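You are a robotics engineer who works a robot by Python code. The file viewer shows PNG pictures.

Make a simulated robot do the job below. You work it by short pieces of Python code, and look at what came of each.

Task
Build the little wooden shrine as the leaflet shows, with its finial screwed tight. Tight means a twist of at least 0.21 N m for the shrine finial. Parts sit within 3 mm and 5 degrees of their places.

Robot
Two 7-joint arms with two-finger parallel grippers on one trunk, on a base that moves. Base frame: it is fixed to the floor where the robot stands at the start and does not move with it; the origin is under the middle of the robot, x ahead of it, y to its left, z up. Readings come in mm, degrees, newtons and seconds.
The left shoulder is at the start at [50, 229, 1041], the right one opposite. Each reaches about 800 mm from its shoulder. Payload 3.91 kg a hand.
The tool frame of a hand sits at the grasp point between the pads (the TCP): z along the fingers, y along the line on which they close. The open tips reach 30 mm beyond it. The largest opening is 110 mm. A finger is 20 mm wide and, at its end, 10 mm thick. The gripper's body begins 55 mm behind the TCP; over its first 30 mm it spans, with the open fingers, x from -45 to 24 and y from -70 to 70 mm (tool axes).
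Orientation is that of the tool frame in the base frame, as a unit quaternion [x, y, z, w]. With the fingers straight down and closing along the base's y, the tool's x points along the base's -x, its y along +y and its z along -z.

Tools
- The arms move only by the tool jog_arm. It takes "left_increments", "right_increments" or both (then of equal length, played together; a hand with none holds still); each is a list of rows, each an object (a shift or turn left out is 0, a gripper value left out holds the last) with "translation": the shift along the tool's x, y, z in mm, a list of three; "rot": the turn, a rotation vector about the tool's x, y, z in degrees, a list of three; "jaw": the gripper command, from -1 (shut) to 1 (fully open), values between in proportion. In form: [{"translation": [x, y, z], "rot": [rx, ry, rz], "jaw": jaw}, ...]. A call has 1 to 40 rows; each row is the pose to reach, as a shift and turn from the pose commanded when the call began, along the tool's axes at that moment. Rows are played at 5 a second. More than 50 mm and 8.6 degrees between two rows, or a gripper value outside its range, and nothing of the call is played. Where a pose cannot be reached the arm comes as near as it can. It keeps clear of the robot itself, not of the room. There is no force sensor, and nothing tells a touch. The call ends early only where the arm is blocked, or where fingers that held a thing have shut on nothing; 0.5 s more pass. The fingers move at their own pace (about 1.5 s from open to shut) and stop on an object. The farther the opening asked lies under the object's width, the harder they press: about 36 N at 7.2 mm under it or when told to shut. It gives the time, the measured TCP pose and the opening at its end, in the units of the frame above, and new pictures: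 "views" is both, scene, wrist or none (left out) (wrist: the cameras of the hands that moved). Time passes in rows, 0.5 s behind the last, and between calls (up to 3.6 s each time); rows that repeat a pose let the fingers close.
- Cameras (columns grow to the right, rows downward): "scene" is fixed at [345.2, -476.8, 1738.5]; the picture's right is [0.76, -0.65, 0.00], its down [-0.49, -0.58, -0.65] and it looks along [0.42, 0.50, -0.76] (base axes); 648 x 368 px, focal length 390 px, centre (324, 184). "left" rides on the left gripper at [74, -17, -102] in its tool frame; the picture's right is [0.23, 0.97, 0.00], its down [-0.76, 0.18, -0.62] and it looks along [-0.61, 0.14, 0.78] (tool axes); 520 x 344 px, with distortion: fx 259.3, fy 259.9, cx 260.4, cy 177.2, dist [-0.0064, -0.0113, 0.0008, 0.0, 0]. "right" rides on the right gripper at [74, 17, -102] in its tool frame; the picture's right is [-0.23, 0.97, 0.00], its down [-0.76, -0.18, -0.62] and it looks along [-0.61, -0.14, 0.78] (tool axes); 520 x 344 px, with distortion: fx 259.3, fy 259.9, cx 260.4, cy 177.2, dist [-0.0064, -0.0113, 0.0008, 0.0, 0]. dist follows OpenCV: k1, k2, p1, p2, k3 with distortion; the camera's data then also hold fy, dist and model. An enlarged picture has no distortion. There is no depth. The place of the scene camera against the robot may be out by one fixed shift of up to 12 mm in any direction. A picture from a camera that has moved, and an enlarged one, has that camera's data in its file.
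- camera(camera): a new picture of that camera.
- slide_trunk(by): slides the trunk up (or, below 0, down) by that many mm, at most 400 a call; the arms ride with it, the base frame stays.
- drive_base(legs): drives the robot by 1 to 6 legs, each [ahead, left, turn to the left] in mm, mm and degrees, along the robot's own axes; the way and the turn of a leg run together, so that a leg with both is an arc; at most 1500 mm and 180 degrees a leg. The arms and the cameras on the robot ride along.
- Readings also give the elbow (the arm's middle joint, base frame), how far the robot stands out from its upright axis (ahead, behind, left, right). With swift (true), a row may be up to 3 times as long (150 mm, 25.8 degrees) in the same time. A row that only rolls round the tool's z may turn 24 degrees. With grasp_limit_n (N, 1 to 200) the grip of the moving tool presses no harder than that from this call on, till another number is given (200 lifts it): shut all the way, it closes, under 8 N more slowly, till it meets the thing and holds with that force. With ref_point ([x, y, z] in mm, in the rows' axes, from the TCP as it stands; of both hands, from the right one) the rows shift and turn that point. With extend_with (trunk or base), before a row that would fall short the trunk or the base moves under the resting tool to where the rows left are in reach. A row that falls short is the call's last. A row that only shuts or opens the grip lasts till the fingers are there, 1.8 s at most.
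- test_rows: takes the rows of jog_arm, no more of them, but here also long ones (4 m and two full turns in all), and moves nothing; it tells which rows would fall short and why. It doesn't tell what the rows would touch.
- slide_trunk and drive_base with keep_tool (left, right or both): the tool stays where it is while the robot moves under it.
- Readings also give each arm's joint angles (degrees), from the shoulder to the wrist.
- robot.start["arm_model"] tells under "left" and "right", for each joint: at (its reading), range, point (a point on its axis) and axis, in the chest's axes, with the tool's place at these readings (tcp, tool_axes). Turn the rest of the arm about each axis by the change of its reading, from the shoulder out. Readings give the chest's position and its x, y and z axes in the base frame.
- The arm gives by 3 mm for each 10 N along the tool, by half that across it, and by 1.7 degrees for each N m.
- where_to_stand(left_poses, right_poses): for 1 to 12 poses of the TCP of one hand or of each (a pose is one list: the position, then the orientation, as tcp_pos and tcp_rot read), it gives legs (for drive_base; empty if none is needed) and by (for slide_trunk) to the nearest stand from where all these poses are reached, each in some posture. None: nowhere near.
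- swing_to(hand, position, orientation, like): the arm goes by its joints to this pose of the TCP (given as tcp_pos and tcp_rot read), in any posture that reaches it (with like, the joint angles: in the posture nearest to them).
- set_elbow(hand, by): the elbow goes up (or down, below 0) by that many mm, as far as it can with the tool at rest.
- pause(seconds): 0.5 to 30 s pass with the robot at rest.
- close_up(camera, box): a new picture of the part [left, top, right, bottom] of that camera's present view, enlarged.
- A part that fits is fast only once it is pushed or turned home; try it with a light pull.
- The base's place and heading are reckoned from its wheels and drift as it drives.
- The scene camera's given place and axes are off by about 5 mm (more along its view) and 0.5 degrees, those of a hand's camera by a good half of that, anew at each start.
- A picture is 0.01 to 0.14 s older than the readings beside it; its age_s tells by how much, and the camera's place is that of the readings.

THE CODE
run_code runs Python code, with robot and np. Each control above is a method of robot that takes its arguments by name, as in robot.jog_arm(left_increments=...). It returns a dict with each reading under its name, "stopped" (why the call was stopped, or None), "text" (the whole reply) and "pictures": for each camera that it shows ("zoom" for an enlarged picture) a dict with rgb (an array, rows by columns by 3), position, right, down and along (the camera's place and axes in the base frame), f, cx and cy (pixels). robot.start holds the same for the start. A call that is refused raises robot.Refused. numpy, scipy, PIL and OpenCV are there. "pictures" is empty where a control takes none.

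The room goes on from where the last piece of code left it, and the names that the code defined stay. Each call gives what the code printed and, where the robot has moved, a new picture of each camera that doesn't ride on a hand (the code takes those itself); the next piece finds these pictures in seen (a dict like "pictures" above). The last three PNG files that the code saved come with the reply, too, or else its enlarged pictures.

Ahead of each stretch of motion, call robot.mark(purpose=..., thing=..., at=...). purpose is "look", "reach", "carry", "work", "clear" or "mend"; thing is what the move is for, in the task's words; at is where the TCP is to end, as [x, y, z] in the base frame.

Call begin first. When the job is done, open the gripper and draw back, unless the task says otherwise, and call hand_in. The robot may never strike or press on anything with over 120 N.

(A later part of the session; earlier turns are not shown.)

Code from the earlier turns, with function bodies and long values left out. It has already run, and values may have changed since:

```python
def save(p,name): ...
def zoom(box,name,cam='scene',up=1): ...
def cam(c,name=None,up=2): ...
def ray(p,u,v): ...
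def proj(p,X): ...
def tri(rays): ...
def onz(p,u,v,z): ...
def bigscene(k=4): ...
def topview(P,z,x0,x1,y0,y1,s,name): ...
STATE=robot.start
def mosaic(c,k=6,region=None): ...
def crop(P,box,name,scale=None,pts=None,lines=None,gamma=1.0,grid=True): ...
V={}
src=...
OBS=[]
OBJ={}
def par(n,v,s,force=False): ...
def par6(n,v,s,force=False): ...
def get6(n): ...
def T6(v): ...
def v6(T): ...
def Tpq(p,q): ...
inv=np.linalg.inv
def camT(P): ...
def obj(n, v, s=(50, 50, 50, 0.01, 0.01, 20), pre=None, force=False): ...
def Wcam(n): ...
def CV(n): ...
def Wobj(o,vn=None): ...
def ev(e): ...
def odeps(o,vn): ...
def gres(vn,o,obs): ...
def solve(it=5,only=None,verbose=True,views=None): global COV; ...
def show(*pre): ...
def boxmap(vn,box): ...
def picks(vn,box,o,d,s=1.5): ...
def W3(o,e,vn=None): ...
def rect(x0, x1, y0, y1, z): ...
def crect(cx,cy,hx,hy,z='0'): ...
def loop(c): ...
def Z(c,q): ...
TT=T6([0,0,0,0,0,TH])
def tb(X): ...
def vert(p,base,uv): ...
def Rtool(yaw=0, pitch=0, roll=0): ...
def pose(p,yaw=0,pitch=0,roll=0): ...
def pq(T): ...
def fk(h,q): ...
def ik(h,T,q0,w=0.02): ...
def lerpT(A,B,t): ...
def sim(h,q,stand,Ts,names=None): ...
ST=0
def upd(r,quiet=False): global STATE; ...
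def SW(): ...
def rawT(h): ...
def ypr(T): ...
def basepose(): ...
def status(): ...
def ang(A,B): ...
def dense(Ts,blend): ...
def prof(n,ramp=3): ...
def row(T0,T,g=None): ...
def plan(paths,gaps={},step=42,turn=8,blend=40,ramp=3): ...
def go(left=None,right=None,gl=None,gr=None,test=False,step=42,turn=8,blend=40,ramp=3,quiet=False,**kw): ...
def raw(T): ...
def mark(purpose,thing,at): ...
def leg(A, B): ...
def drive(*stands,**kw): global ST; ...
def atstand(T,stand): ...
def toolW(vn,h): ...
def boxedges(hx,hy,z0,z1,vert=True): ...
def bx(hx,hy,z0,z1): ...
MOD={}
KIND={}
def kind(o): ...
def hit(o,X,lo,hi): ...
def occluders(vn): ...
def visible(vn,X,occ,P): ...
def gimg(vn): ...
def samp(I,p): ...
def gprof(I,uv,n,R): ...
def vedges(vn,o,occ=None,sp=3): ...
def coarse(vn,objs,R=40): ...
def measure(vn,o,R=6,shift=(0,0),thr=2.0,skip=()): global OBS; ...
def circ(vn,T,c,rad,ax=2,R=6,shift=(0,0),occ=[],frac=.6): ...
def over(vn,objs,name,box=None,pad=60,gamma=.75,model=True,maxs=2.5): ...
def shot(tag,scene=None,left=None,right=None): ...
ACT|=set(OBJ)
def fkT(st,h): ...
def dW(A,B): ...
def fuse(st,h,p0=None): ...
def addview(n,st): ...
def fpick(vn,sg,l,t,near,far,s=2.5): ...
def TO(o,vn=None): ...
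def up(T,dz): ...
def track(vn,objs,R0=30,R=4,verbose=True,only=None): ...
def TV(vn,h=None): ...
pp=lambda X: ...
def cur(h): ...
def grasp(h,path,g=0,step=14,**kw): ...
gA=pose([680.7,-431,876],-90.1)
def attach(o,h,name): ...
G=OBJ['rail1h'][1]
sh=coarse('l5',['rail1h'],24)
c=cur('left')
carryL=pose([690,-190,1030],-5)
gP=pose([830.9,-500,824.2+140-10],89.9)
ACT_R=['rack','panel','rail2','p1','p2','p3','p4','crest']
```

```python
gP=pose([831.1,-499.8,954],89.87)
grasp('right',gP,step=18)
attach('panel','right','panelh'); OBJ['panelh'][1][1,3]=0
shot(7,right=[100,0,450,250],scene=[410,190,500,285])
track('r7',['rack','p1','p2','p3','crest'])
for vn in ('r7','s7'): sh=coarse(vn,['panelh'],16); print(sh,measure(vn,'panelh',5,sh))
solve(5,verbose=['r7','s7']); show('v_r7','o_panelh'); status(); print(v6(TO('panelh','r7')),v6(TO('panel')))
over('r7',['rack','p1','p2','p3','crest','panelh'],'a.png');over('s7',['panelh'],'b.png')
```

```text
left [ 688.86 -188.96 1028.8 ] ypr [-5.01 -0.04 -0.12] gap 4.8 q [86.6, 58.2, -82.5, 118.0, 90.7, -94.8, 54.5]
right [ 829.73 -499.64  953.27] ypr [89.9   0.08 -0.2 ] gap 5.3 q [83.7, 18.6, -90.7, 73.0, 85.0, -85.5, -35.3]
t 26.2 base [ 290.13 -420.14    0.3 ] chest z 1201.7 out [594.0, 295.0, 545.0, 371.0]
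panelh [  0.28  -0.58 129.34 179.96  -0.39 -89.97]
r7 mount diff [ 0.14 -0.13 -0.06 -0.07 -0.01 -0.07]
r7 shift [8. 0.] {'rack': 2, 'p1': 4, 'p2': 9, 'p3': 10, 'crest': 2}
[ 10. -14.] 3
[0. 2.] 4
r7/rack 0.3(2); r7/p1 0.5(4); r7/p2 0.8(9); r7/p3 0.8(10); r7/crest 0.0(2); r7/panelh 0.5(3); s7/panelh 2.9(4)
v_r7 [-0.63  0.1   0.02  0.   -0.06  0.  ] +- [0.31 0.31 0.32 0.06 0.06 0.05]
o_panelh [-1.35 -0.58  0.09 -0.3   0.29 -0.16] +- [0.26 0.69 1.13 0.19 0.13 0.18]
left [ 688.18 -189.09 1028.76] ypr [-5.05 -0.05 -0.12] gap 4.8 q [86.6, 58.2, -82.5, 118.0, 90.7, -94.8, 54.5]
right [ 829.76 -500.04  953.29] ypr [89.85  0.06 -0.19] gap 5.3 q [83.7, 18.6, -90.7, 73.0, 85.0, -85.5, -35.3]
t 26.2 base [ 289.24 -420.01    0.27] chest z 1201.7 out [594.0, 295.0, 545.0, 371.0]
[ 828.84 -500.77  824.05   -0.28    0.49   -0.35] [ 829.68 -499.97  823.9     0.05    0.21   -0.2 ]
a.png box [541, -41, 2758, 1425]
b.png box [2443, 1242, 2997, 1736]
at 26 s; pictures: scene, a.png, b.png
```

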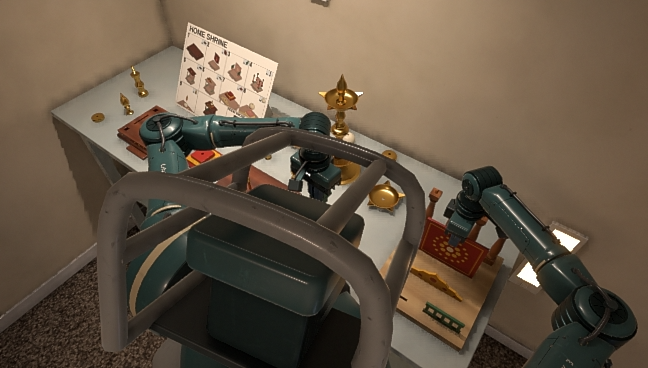

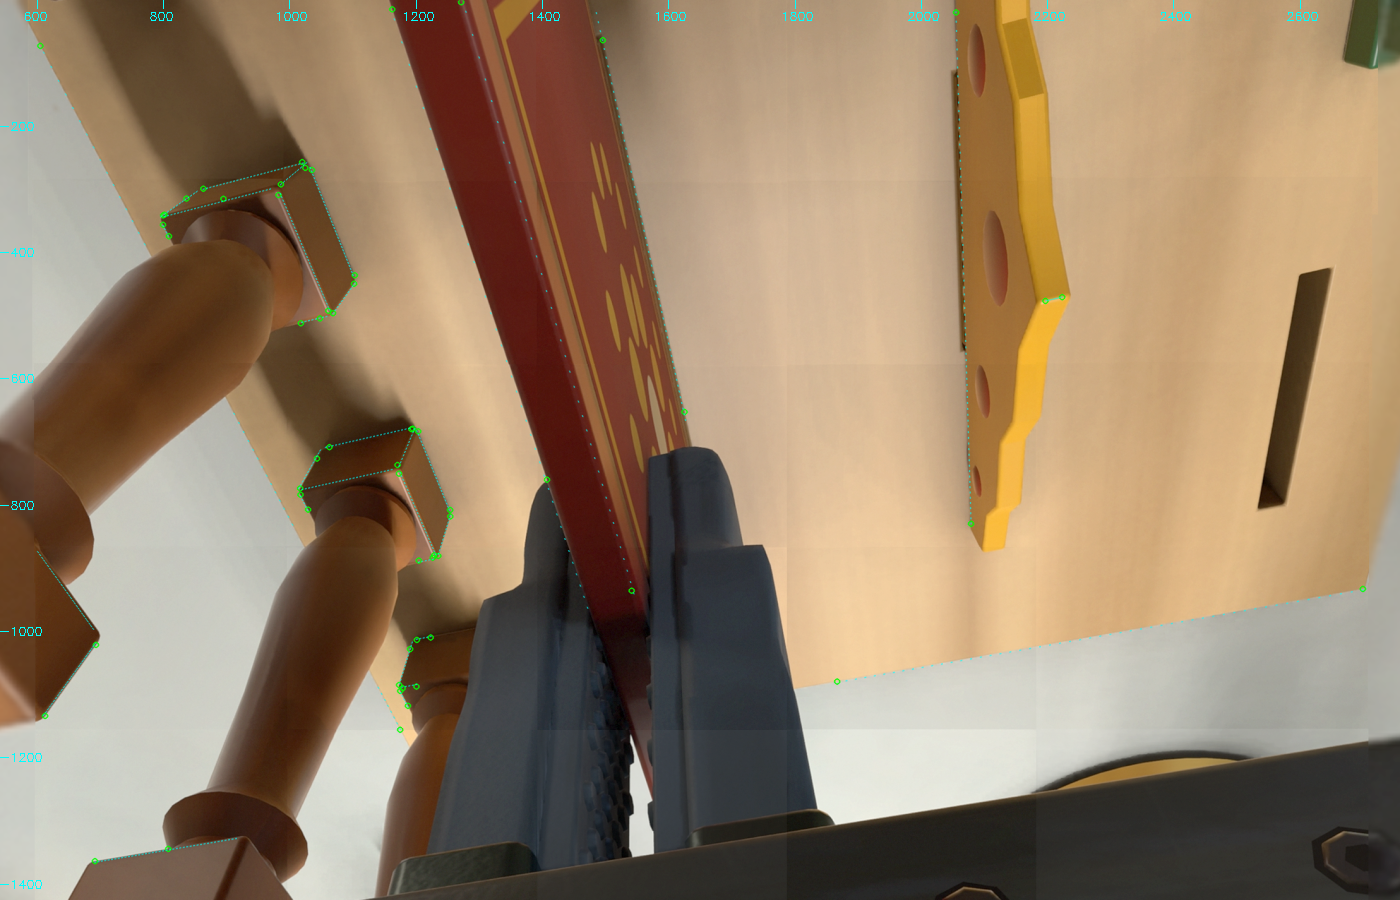

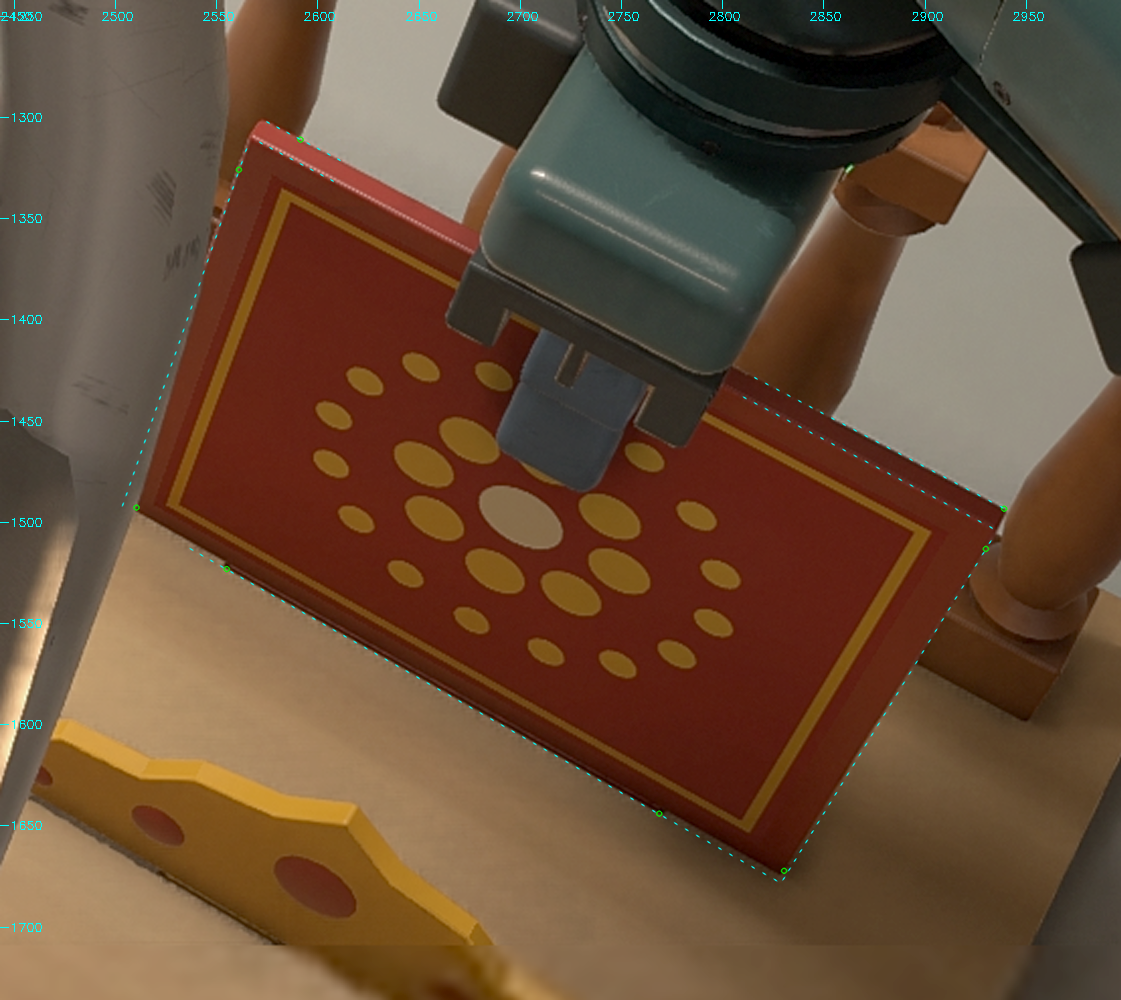

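```python
def drop(vn,o=None): OBS[:]=[ob for ob in OBS if not(ob['v']==vn and (o is None or ob['o']==o))]
drop('s7');drop('r7','panelh')
exec(src[src.index('def solve'):src.index('def show')].replace("ww=np.ones_like(r) if k==0 and it>2 else np.minimum(1,1.5/np.maximum(np.abs(r),1e-9))","ww=np.minimum(1,3/np.maximum(np.abs(r),1e-9)) if k<2 else 1/(1+(r/2)**2)").replace('if k>0 and','if k>2 and'))
solve(6,verbose=False); status(); print(v6(TO('panel')))
attach('panel','right','panelh')
c=cur('right'); carryR=pose([750,-480,1078],65)
mark('carry','back panel',pose([786.6,514.6,966]))
go(right=[up(c,70),carryR],blend=35,ramp=4,step=32)
shot(8,right=[170,0,330,200],scene=[400,180,520,330])
over('r8',['panelh'],'a.png',box=[1000,0,2000,1100]);over('s8',['panelh'],'b.png',pad=100)
```

```text
left [ 688.91 -189.02 1028.84] ypr [-5.02 -0.04 -0.12] gap 4.8 q [86.6, 58.2, -82.5, 118.0, 90.7, -94.8, 54.5]
right [ 830.61 -499.88  953.45] ypr [89.88  0.06 -0.19] gap 5.3 q [83.7, 18.6, -90.7, 73.0, 85.0, -85.5, -35.3]
t 26.2 base [ 290.18 -420.17    0.29] chest z 1201.7 out [594.0, 295.0, 545.0, 371.0]
[ 830.55 -499.81  824.13    0.04    0.2    -0.15]
panelh [  0.06   0.49 129.32 179.98  -0.39 -89.97]
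left [ 689.04 -188.87 1028.81] ypr [-4.99 -0.05 -0.11] gap 4.8 q [86.4, 58.2, -82.1, 118.0, 90.7, -95.1, 54.6]
right [ 749.69 -480.11 1078.47] ypr [64.96  0.35  0.29] gap 5.3 q [94.9, 23.1, -83.9, 93.3, 95.2, -97.4, 5.8]
t 28.6 base [ 290.18 -420.17    0.29] chest z 1200.7 out [519.0, 295.0, 545.0, 393.0]
 miss right [-0.31 -0.11  0.47] [ 0.44  0.11 -0.04]
r8 mount diff [ 0.1  -0.2  -0.21  0.03  0.05 -0.11]
a.png box [1000, 0, 2000, 1100]
b.png box [2372, 1194, 2962, 1804]
at 29 s; pictures: scene, a.png, b.png
```

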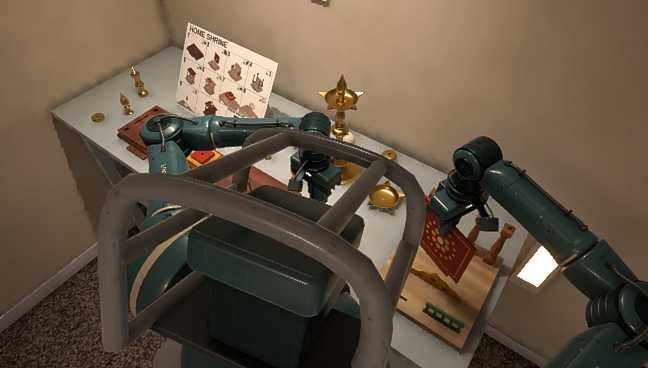

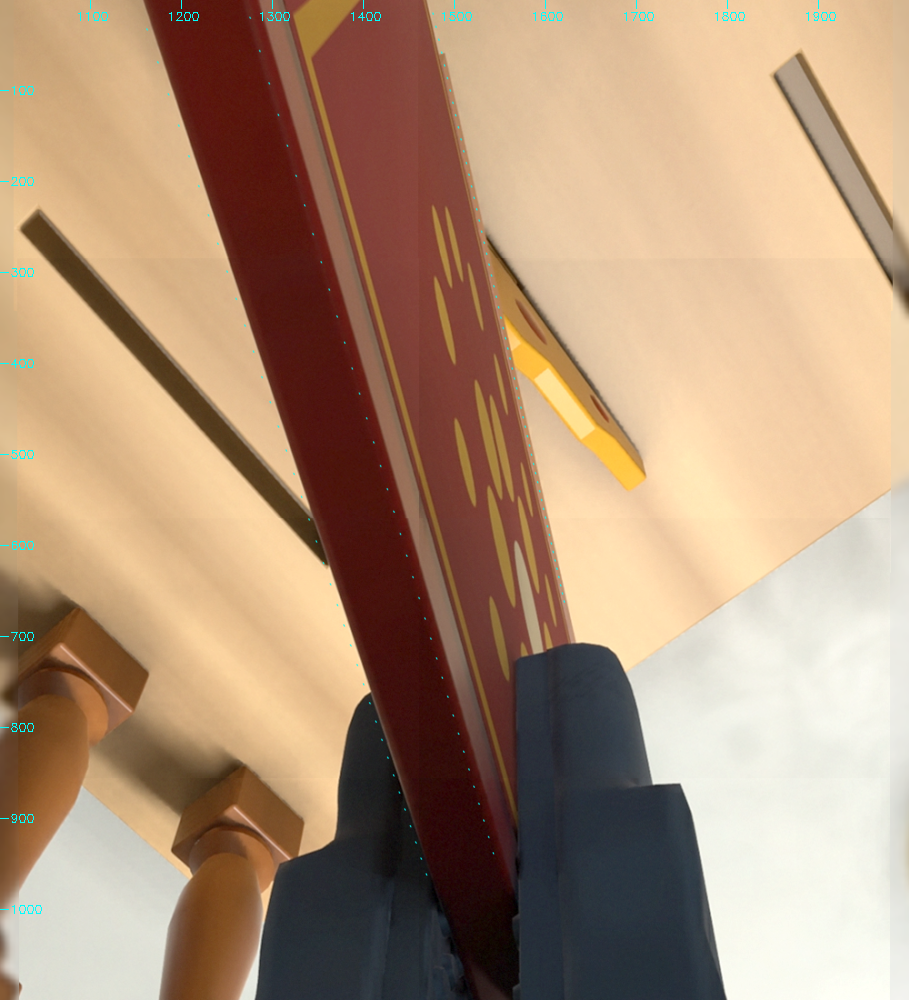

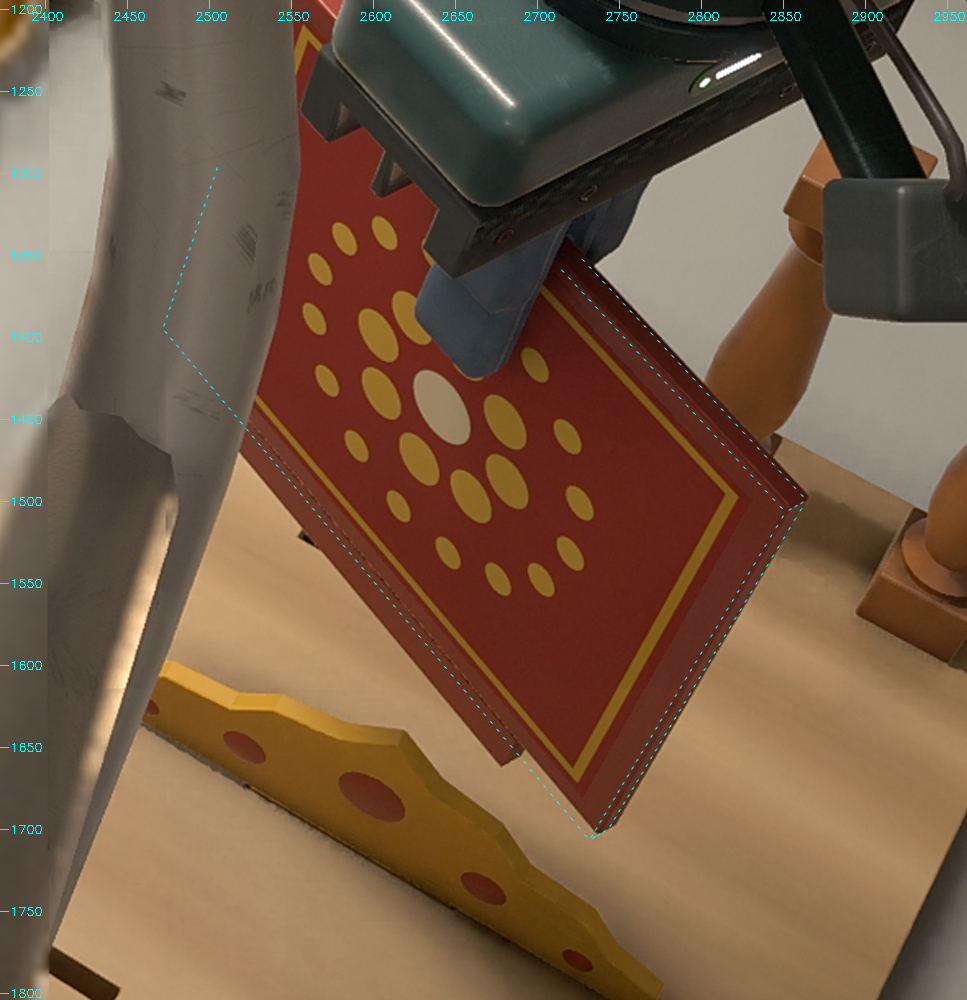

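```python
def onplane(vn,o,uv,ax,val):
    T=inv(Wobj(o,vn)); oo,d=ray(CV(vn),*uv); oo=T[:3,:3]@oo+T[:3,3]; d=T[:3,:3]@d; return oo+d*(val-oo[ax])/d[ax]
m=boxmap('s0',[2480,1100,3130,1700])
for q in ((168,392),(705,674),(556,922),(75,652),(367,662)): print(onplane('s0','panel',m(q),0,-3))
crop(V['s8'],[2620,1590,2780,1720],'a.png',gamma=.6); crop(V['r8'],[1420,0,1580,160],'b.png',gamma=.7)
```

```text
[ -3.    68.19 129.59]
[ -3.   -67.24 130.74]
[ -3.   -67.57  10.38]
[-3.   67.48  9.74]
[-3.    0.11 70.34]
at 29 s; pictures: a.png, b.png
```

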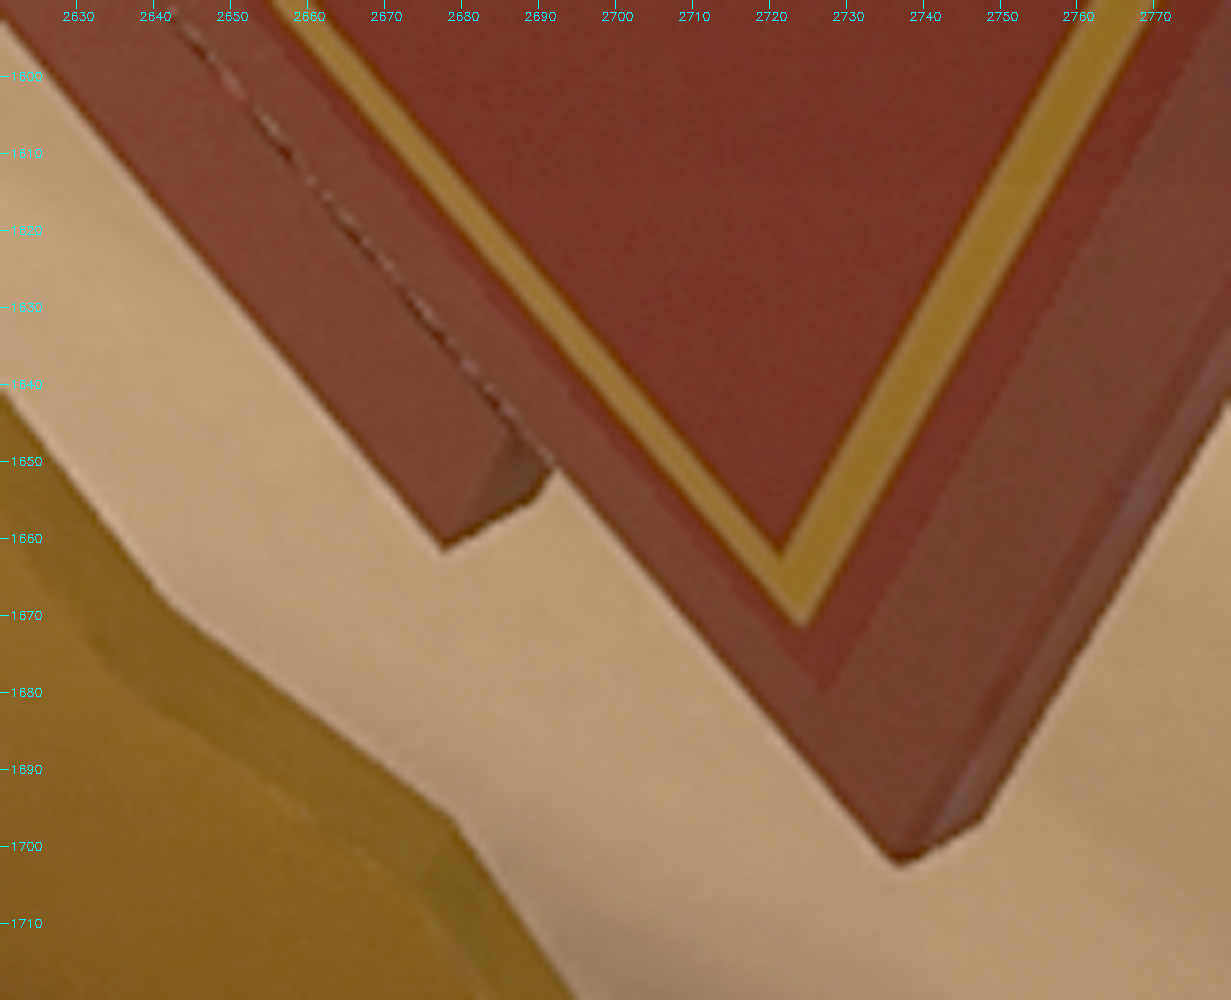

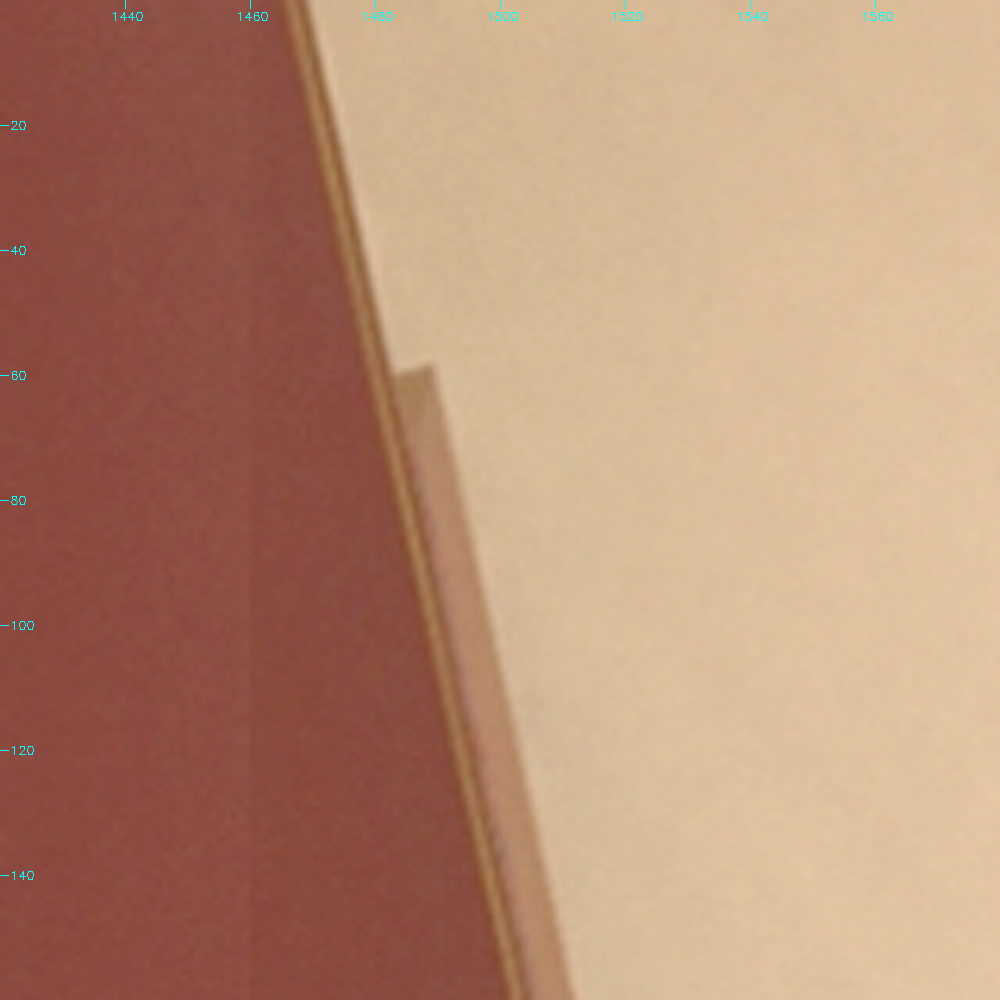

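```python
for n,v,s_ in (('gw',67.5,2),('gz0',10,2),('gz1',130,2),('gx',3.1,.2),('tw',50,.5),('tl',11,4),('tt',3,.2)): par(n,v,s_)
GF=['-gx,gw,gz1','-gx,-gw,gz1','-gx,-gw,gz0','-gx,gw,gz0']
MOD['panel']['e']=boxedges('nt','nw',0,'nh')+loop(GF)
def apick(vn,o,d,s=1):
    for e,q in d.items(): OBS.append(dict(v=vn,o=o,a=e,uv=np.array(q,float),s=s,man=True))
def lpick(vn,o,a,b,q0,q1,s=1): OBS.append(dict(v=vn,o=o,a=a,b=b,uv=np.array([q0,q1],float),s=s,man=True))
apick('s8','panelh',{'-tt,-tw,-tl':(2677.8,1661.7),'tt,-tw,-tl':(2689.5,1655),GF[2]:(2724.3,1671.8)},.6)
apick('r8','panelh',{'-tt,-tw,-tl':(1489.1,58.4)},.7); lpick('r8','panelh','-tt,-tw,-tl','-tt,tw,-tl',(1489.1,58.4),(1512.2,160),.7)
picks('r8',[1000,0,2000,1100],'panelh',{GF[1]:(293,13)},3)
picks('s8',[2372,1194,2962,1804],'panelh',{GF[1]:(739,496),'-gx,0,(gz0+gz1)/2':(442,407)},.7)
picks('s0',[2480,1100,3130,1700],'panel',{'-gx,0,(gz0+gz1)/2':(367,662)},.7)
V['s8']['hide']=[[(2300,1100),(2565,1100),(2565,1400),(2400,1900),(2300,1900)]]
for vn in ('s0','l3','l4','l5','l6'): measure(vn,'panel',3)
track('r8',['rack','p1','p2','p3'],10)
solve(6,verbose=False)
for vn in('r8','s8'): measure(vn,'panelh',4)
solve(6,verbose=['r8','s8']); show('o_panelh','v_r8','gw gz0 gz1 gx tw tl tt nt')
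over('r8',['panelh'],'a.png',box=[1000,0,2000,1100])
PS=(300,320,25)
mark('carry','back panel',pose([786.6,514.6,966]))
r=drive(PS)
cam('left','b.png');cam('right','c.png');
```

```text
r8 shift [6. 0.] {'rack': 2, 'p1': 6, 'p2': 7, 'p3': 0}
s8/panelh 0.7(14); r8/panelh 0.4(6); r8/rack 0.1(2); r8/p1 1.1(6); r8/p2 1.4(7)
o_panelh [ 0.27 -0.15  0.5  -0.09 -0.44  0.07] +- [0.23 0.3  1.14 0.09 0.1  0.16]
v_r8 [-0.57  0.17 -0.32  0.02 -0.07  0.02] +- [0.35 0.36 0.45 0.05 0.05 0.06]
gw=67.46(0.12) gz0=9.94(0.24) gz1=131.09(0.39) gx=3.18(0.12) tw=50.03(0.21) tl=12.67(0.48) tt=2.81(0.13) nt=2.77(0.05)
a.png box [1000, 0, 2000, 1100]
legs [[173.24 726.25  24.72]]
left [ 568.05  673.17 1029.09] ypr [19.65  0.02 -0.12] gap 4.8 q [86.4, 58.2, -82.1, 118.0, 90.7, -95.1, 54.6]
right [ 745.14  432.76 1079.14] ypr [89.81  0.2   0.19] gap 5.3 q [94.9, 23.1, -84.0, 93.3, 95.2, -97.4, 5.8]
t 35.5 base [304.2  292.57  24.98] chest z 1200.9 out [519.0, 295.0, 545.0, 393.0]
at 36 s; pictures: scene, a.png, b.png, c.png
```

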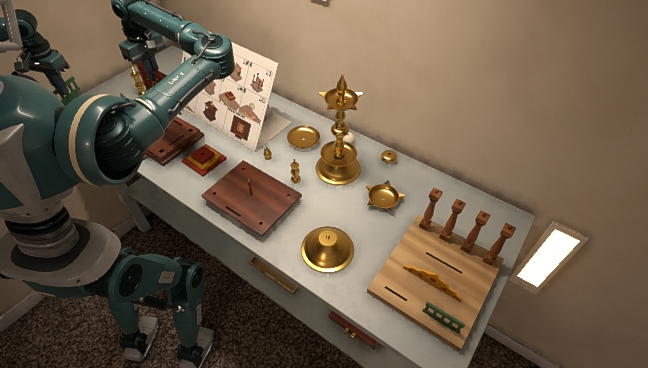

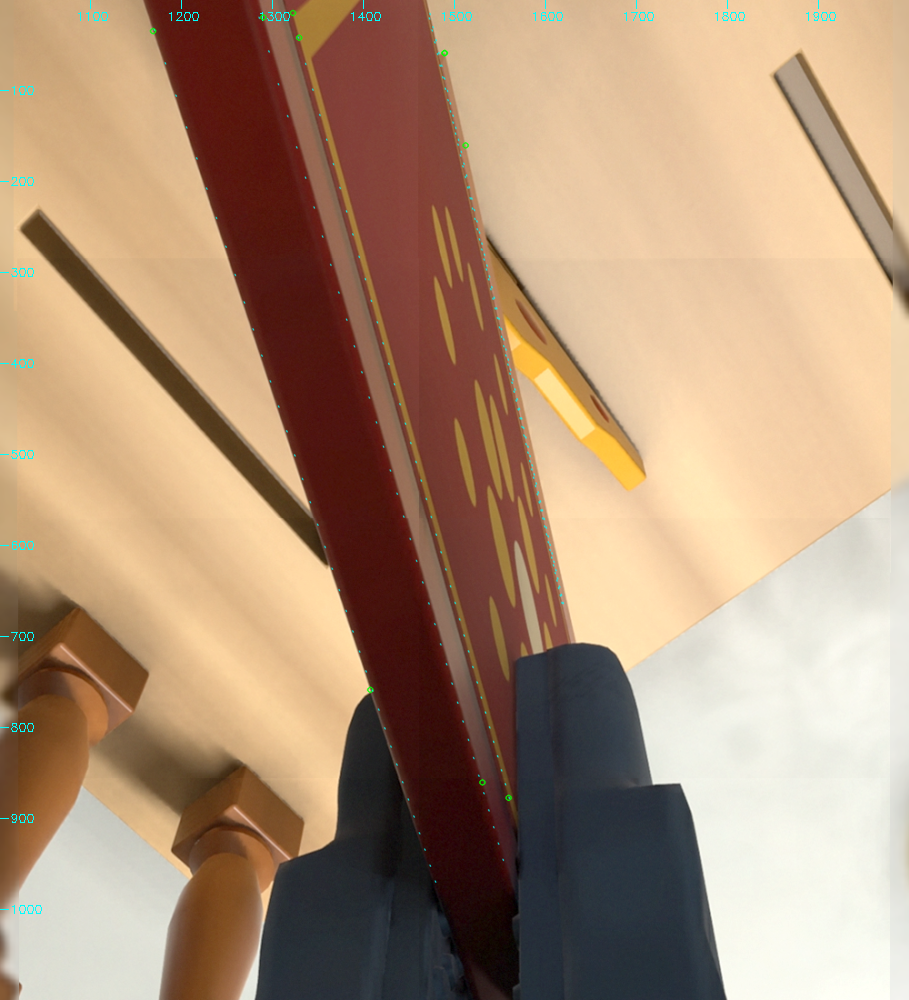

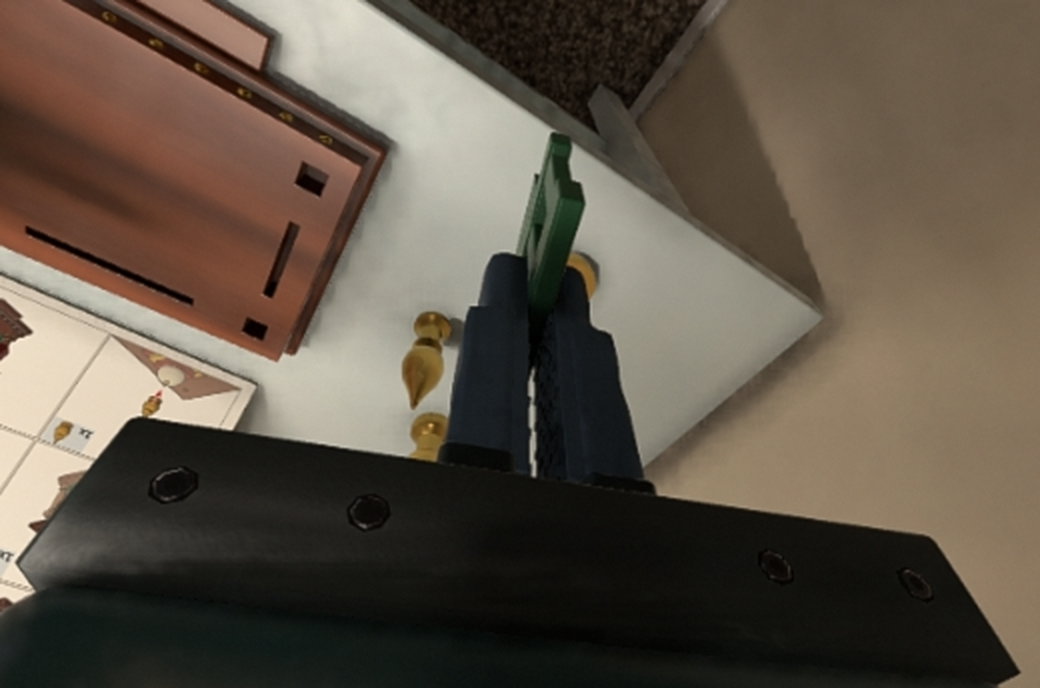

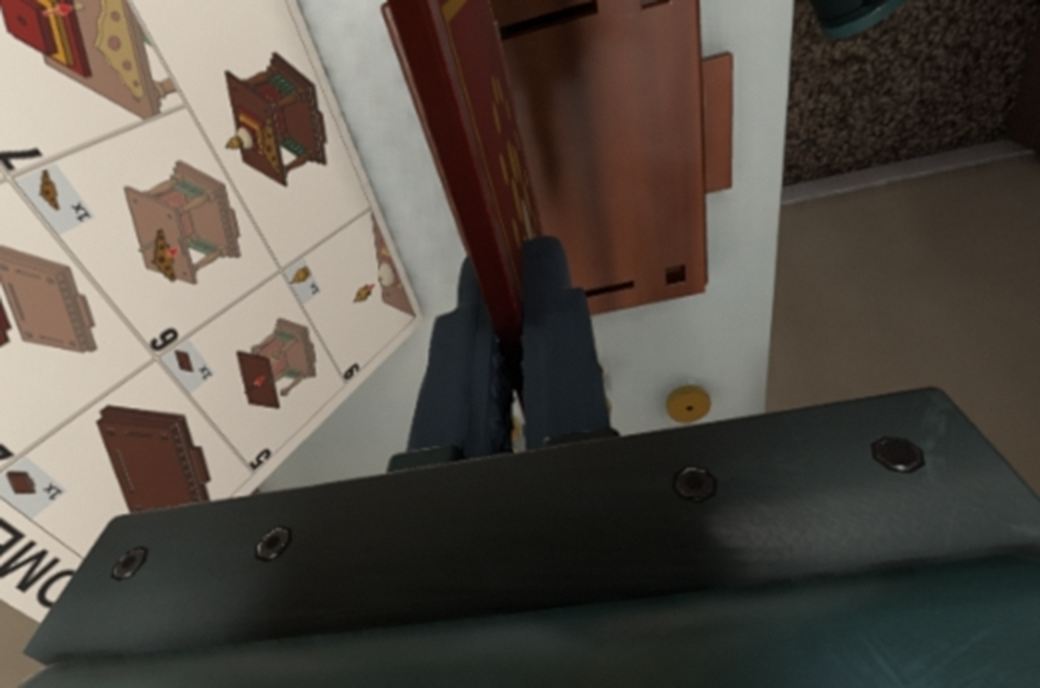

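```python
def relocate(views,hints={}):
    st=['st%d.'%ST]
    for vn,(o,d) in hints.items():
        for e,q in d.items():
            oo,dd=ray(V[vn]['p0'],q[0]/2,q[1]/2); P=dict(V[vn]['p0']); P.update(f=V[vn]['f'],fy=V[vn]['f'],cx=V[vn]['cx'],cy=V[vn]['cy'],dist=None)
            OBS.append(dict(v=vn,o=o,a=e,uv=proj(P,oo+100*dd),s=6,man=True,tmp=True))
    solve(6,only=st,verbose=False,views=list(views)); OBS[:]=[ob for ob in OBS if not ob.get('tmp')]
    for vn,os_ in views.items():
        sh=coarse(vn,os_,24); print(vn,sh,[measure(vn,o,7,sh) for o in os_])
    solve(6,only=st+['v_%s.'%v for v in views],verbose=False,views=list(views))
    for vn,os_ in views.items(): print(vn,[measure(vn,o,4) for o in os_])
    solve(6,verbose=list(views)); show('st%d'%ST,*['v_'+v for v in views]); status()
shot(9,left=[0,0,310,200],right=[200,0,400,180],scene=[40,60,100,115])
relocate({'l9':['plinth'],'r9':['plinth']},{'l9':('plinth',{'-hx,hy,0':(312,179),'hx,hy,0':(255,329)}),'r9':('plinth',{'-hx,hy,0':(676,274)})})
show('px py hx hy hs sy sl sw bx bl bw'); print(v6(TO('plinth')))
over('l9',['plinth'],'a.png');over('r9',['plinth'],'b.png');over('s9',['rail1h'],'c.png',gamma=.5)
```

```text
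l9 mount diff [-0.03 -0.28 -0.01 -0.05  0.08 -0.02]
r9 mount diff [ 0.19 -0.12  0.05 -0.04 -0.03  0.02]
l9 [0. 4.] [19]
r9 [ 0. -2.] [14]
l9 [19]
r9 [14]
l9/plinth 1.4(19); r9/plinth 1.9(14)
st2 [ 6.56 19.54 -0.05 -0.01  0.01 -0.43] +- [1.12 1.01 0.28 0.03 0.03 0.07]
v_l9 [ 0.01 -0.32  0.08  0.04 -0.02  0.03] +- [0.41 0.43 0.42 0.06 0.05 0.05]
v_r9 [-0.14  0.19 -0.01 -0.    0.01 -0.  ] +- [0.42 0.42 0.4  0.06 0.06 0.06]
left [ 573.56  696.17 1028.9 ] ypr [19.26 -0.06 -0.1 ] gap 4.8 q [86.4, 58.2, -82.1, 118.0, 90.7, -95.1, 54.6]
right [ 749.56  454.81 1079.49] ypr [89.45  0.2   0.2 ] gap 5.3 q [94.9, 23.1, -84.0, 93.3, 95.2, -97.4, 5.8]
t 35.5 base [307.69 317.06  24.62] chest z 1200.9 out [519.0, 295.0, 545.0, 393.0]
px=83.87(0.07) py=113.95(0.08) hx=62.12(0.05) hy=92.11(0.06) hs=7.58(0.03) sy=92.28(0.07) sl=30.63(0.08) sw=3.43(0.04) bx=62.31(0.10) bl=50.60(0.11) bw=3.37(0.07)
[725.24 513.86 835.58   0.    -0.     0.2 ]
a.png box [-43, -43, 1139, 1145]
b.png box [1140, -44, 2176, 996]
c.png box [243, 398, 540, 697]
at 36 s; pictures: a.png, b.png, c.png
```

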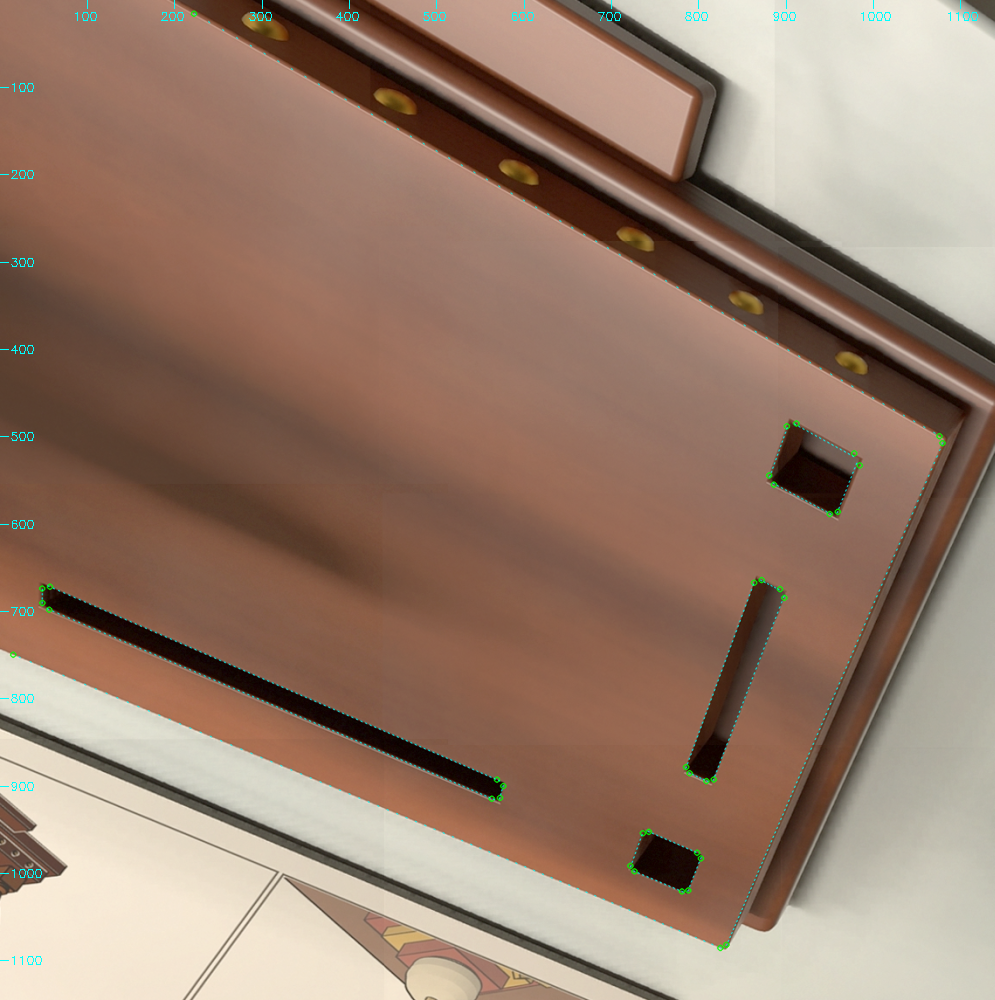

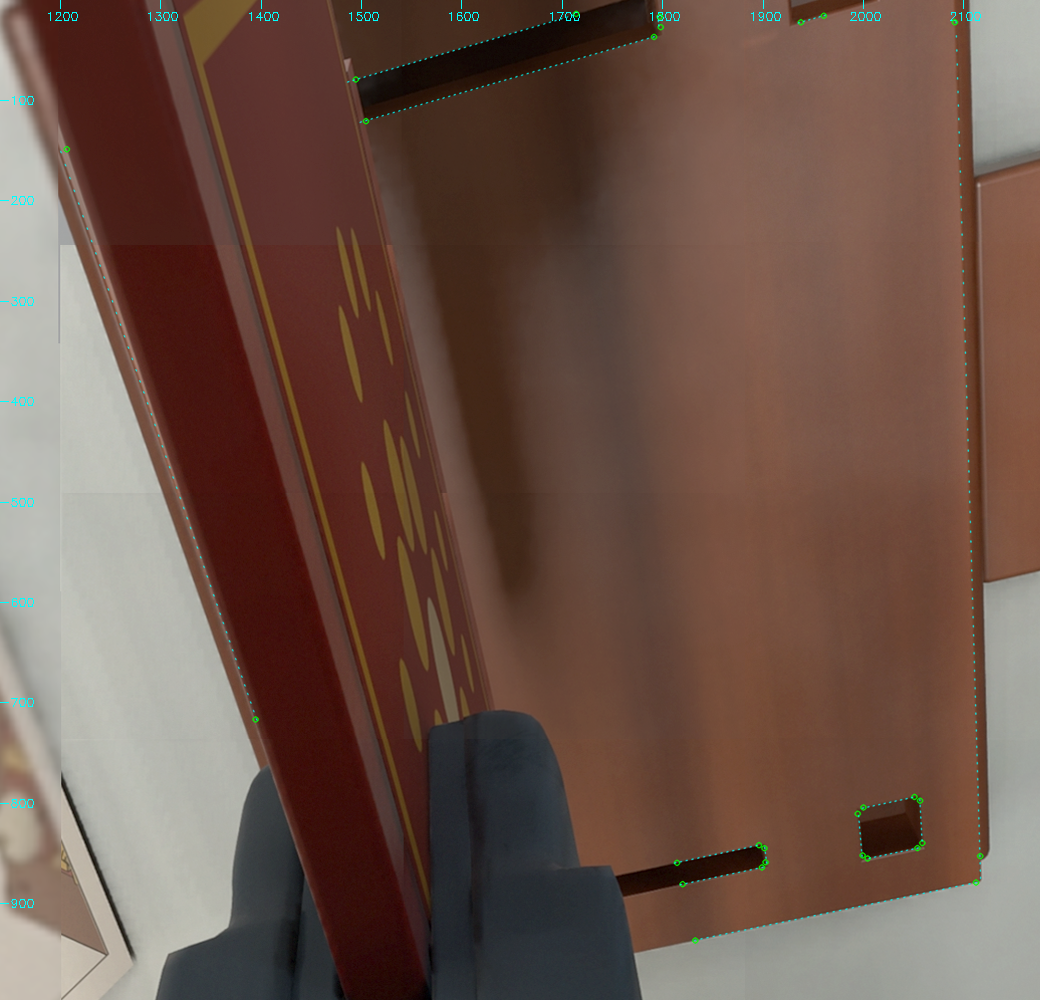

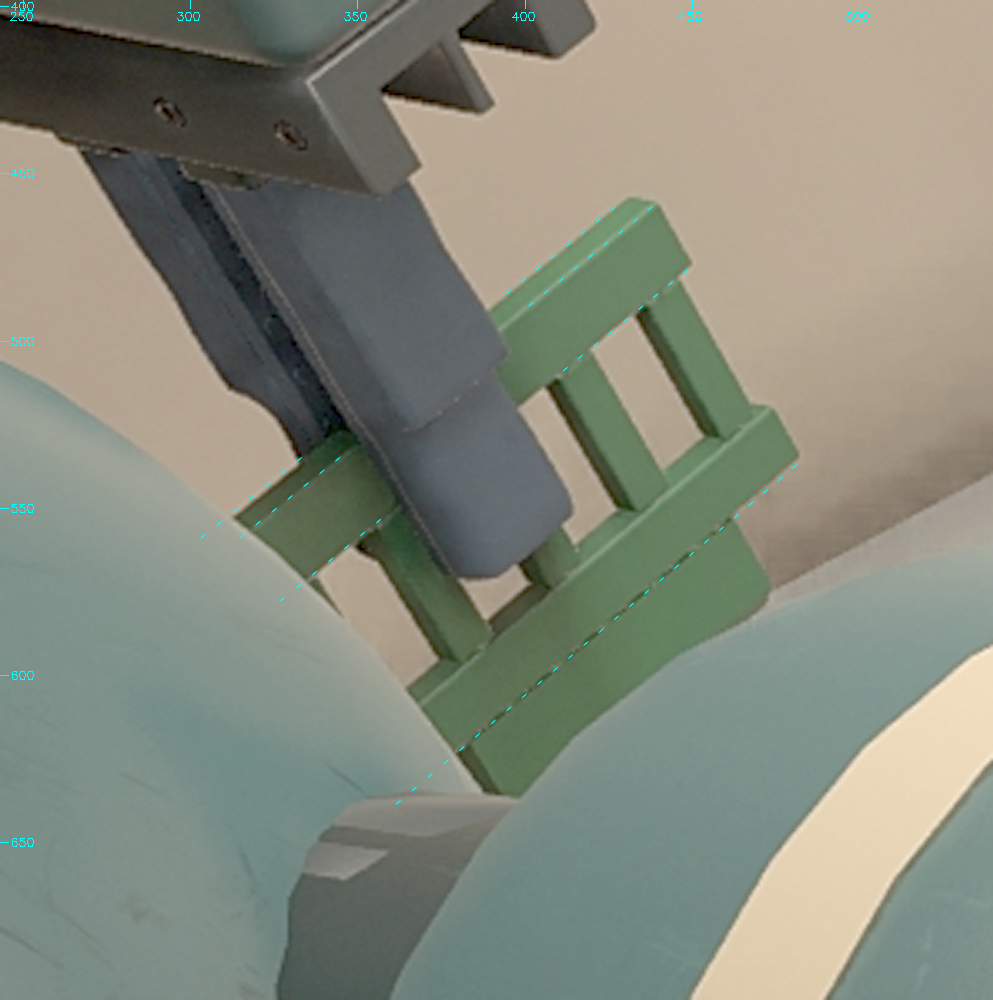

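```python
def Gof(o): return OBJ[o][1]@T6(get6('o_'+o))
def place(o,parent,v): return TO(parent)@T6(v)@inv(Gof(o))
def rel(o,parent): return v6(inv(TO(parent))@cur(OBJ[o][0])@Gof(o))
go(right=[place('panelh','plinth',[60,-4,55,0,0,0]),place('panelh','plinth',[62.2,0,22,0,0,0])],step=28,blend=30)
shot(10,left=[0,40,180,200],right=[190,0,480,200])
track('r10',['plinth'],20);track('l10',['plinth'],10)
for vn in('r10','l10'): sh=coarse(vn,['panelh'],10) if vn[0]=='l' else (0,0); print(sh,measure(vn,'panelh',4,sh))
solve(6,verbose=['r10','l10']); show('o_panelh','v_r10'); print('rel',rel('panelh','plinth'))
over('l10',['plinth','panelh'],'a.png');over('r10',['plinth','panelh'],'b.png')
```

```text
left [ 573.77  696.63 1029.04] ypr [19.29  0.02 -0.14] gap 4.8 q [86.4, 58.2, -82.1, 118.0, 90.7, -95.1, 54.6]
right [787.07 516.37 984.84] ypr [89.93  0.2   0.29] gap 5.3 q [86.2, 12.0, -88.6, 73.4, 86.5, -89.3, -4.1]
t 37.4 base [307.71 317.15  24.62] chest z 1200.9 out [579.0, 295.0, 545.0, 335.0]
 miss right [-0.68  2.31 -1.57] [ 0.09  0.25 -0.23]
l10 mount diff [-0.04 -0.26 -0.02 -0.04  0.09 -0.02]
r10 mount diff [ 0.52 -0.24 -0.61  0.03  0.   -0.01]
r10 shift [0. 4.] {'plinth': 11}
l10 shift [0. 2.] {'plinth': 19}
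(0, 0) 3
[-4.  2.] 6
r10/plinth 1.4(11); l10/plinth 1.7(19); r10/panelh 0.3(3); l10/panelh 0.5(6)
o_panelh [ 0.31 -0.1   0.95 -0.05 -0.49  0.02] +- [0.21 0.28 0.97 0.09 0.08 0.13]
v_r10 [ 0.03 -0.29 -0.11  0.01 -0.02 -0.  ] +- [0.35 0.35 0.35 0.06 0.06 0.05]
rel [60.77  1.64 21.2   0.1   0.16 -0.33]
a.png box [-42, 180, 1137, 1193]
b.png box [1109, -44, 2627, 1035]
at 37 s; pictures: scene, a.png, b.png
```

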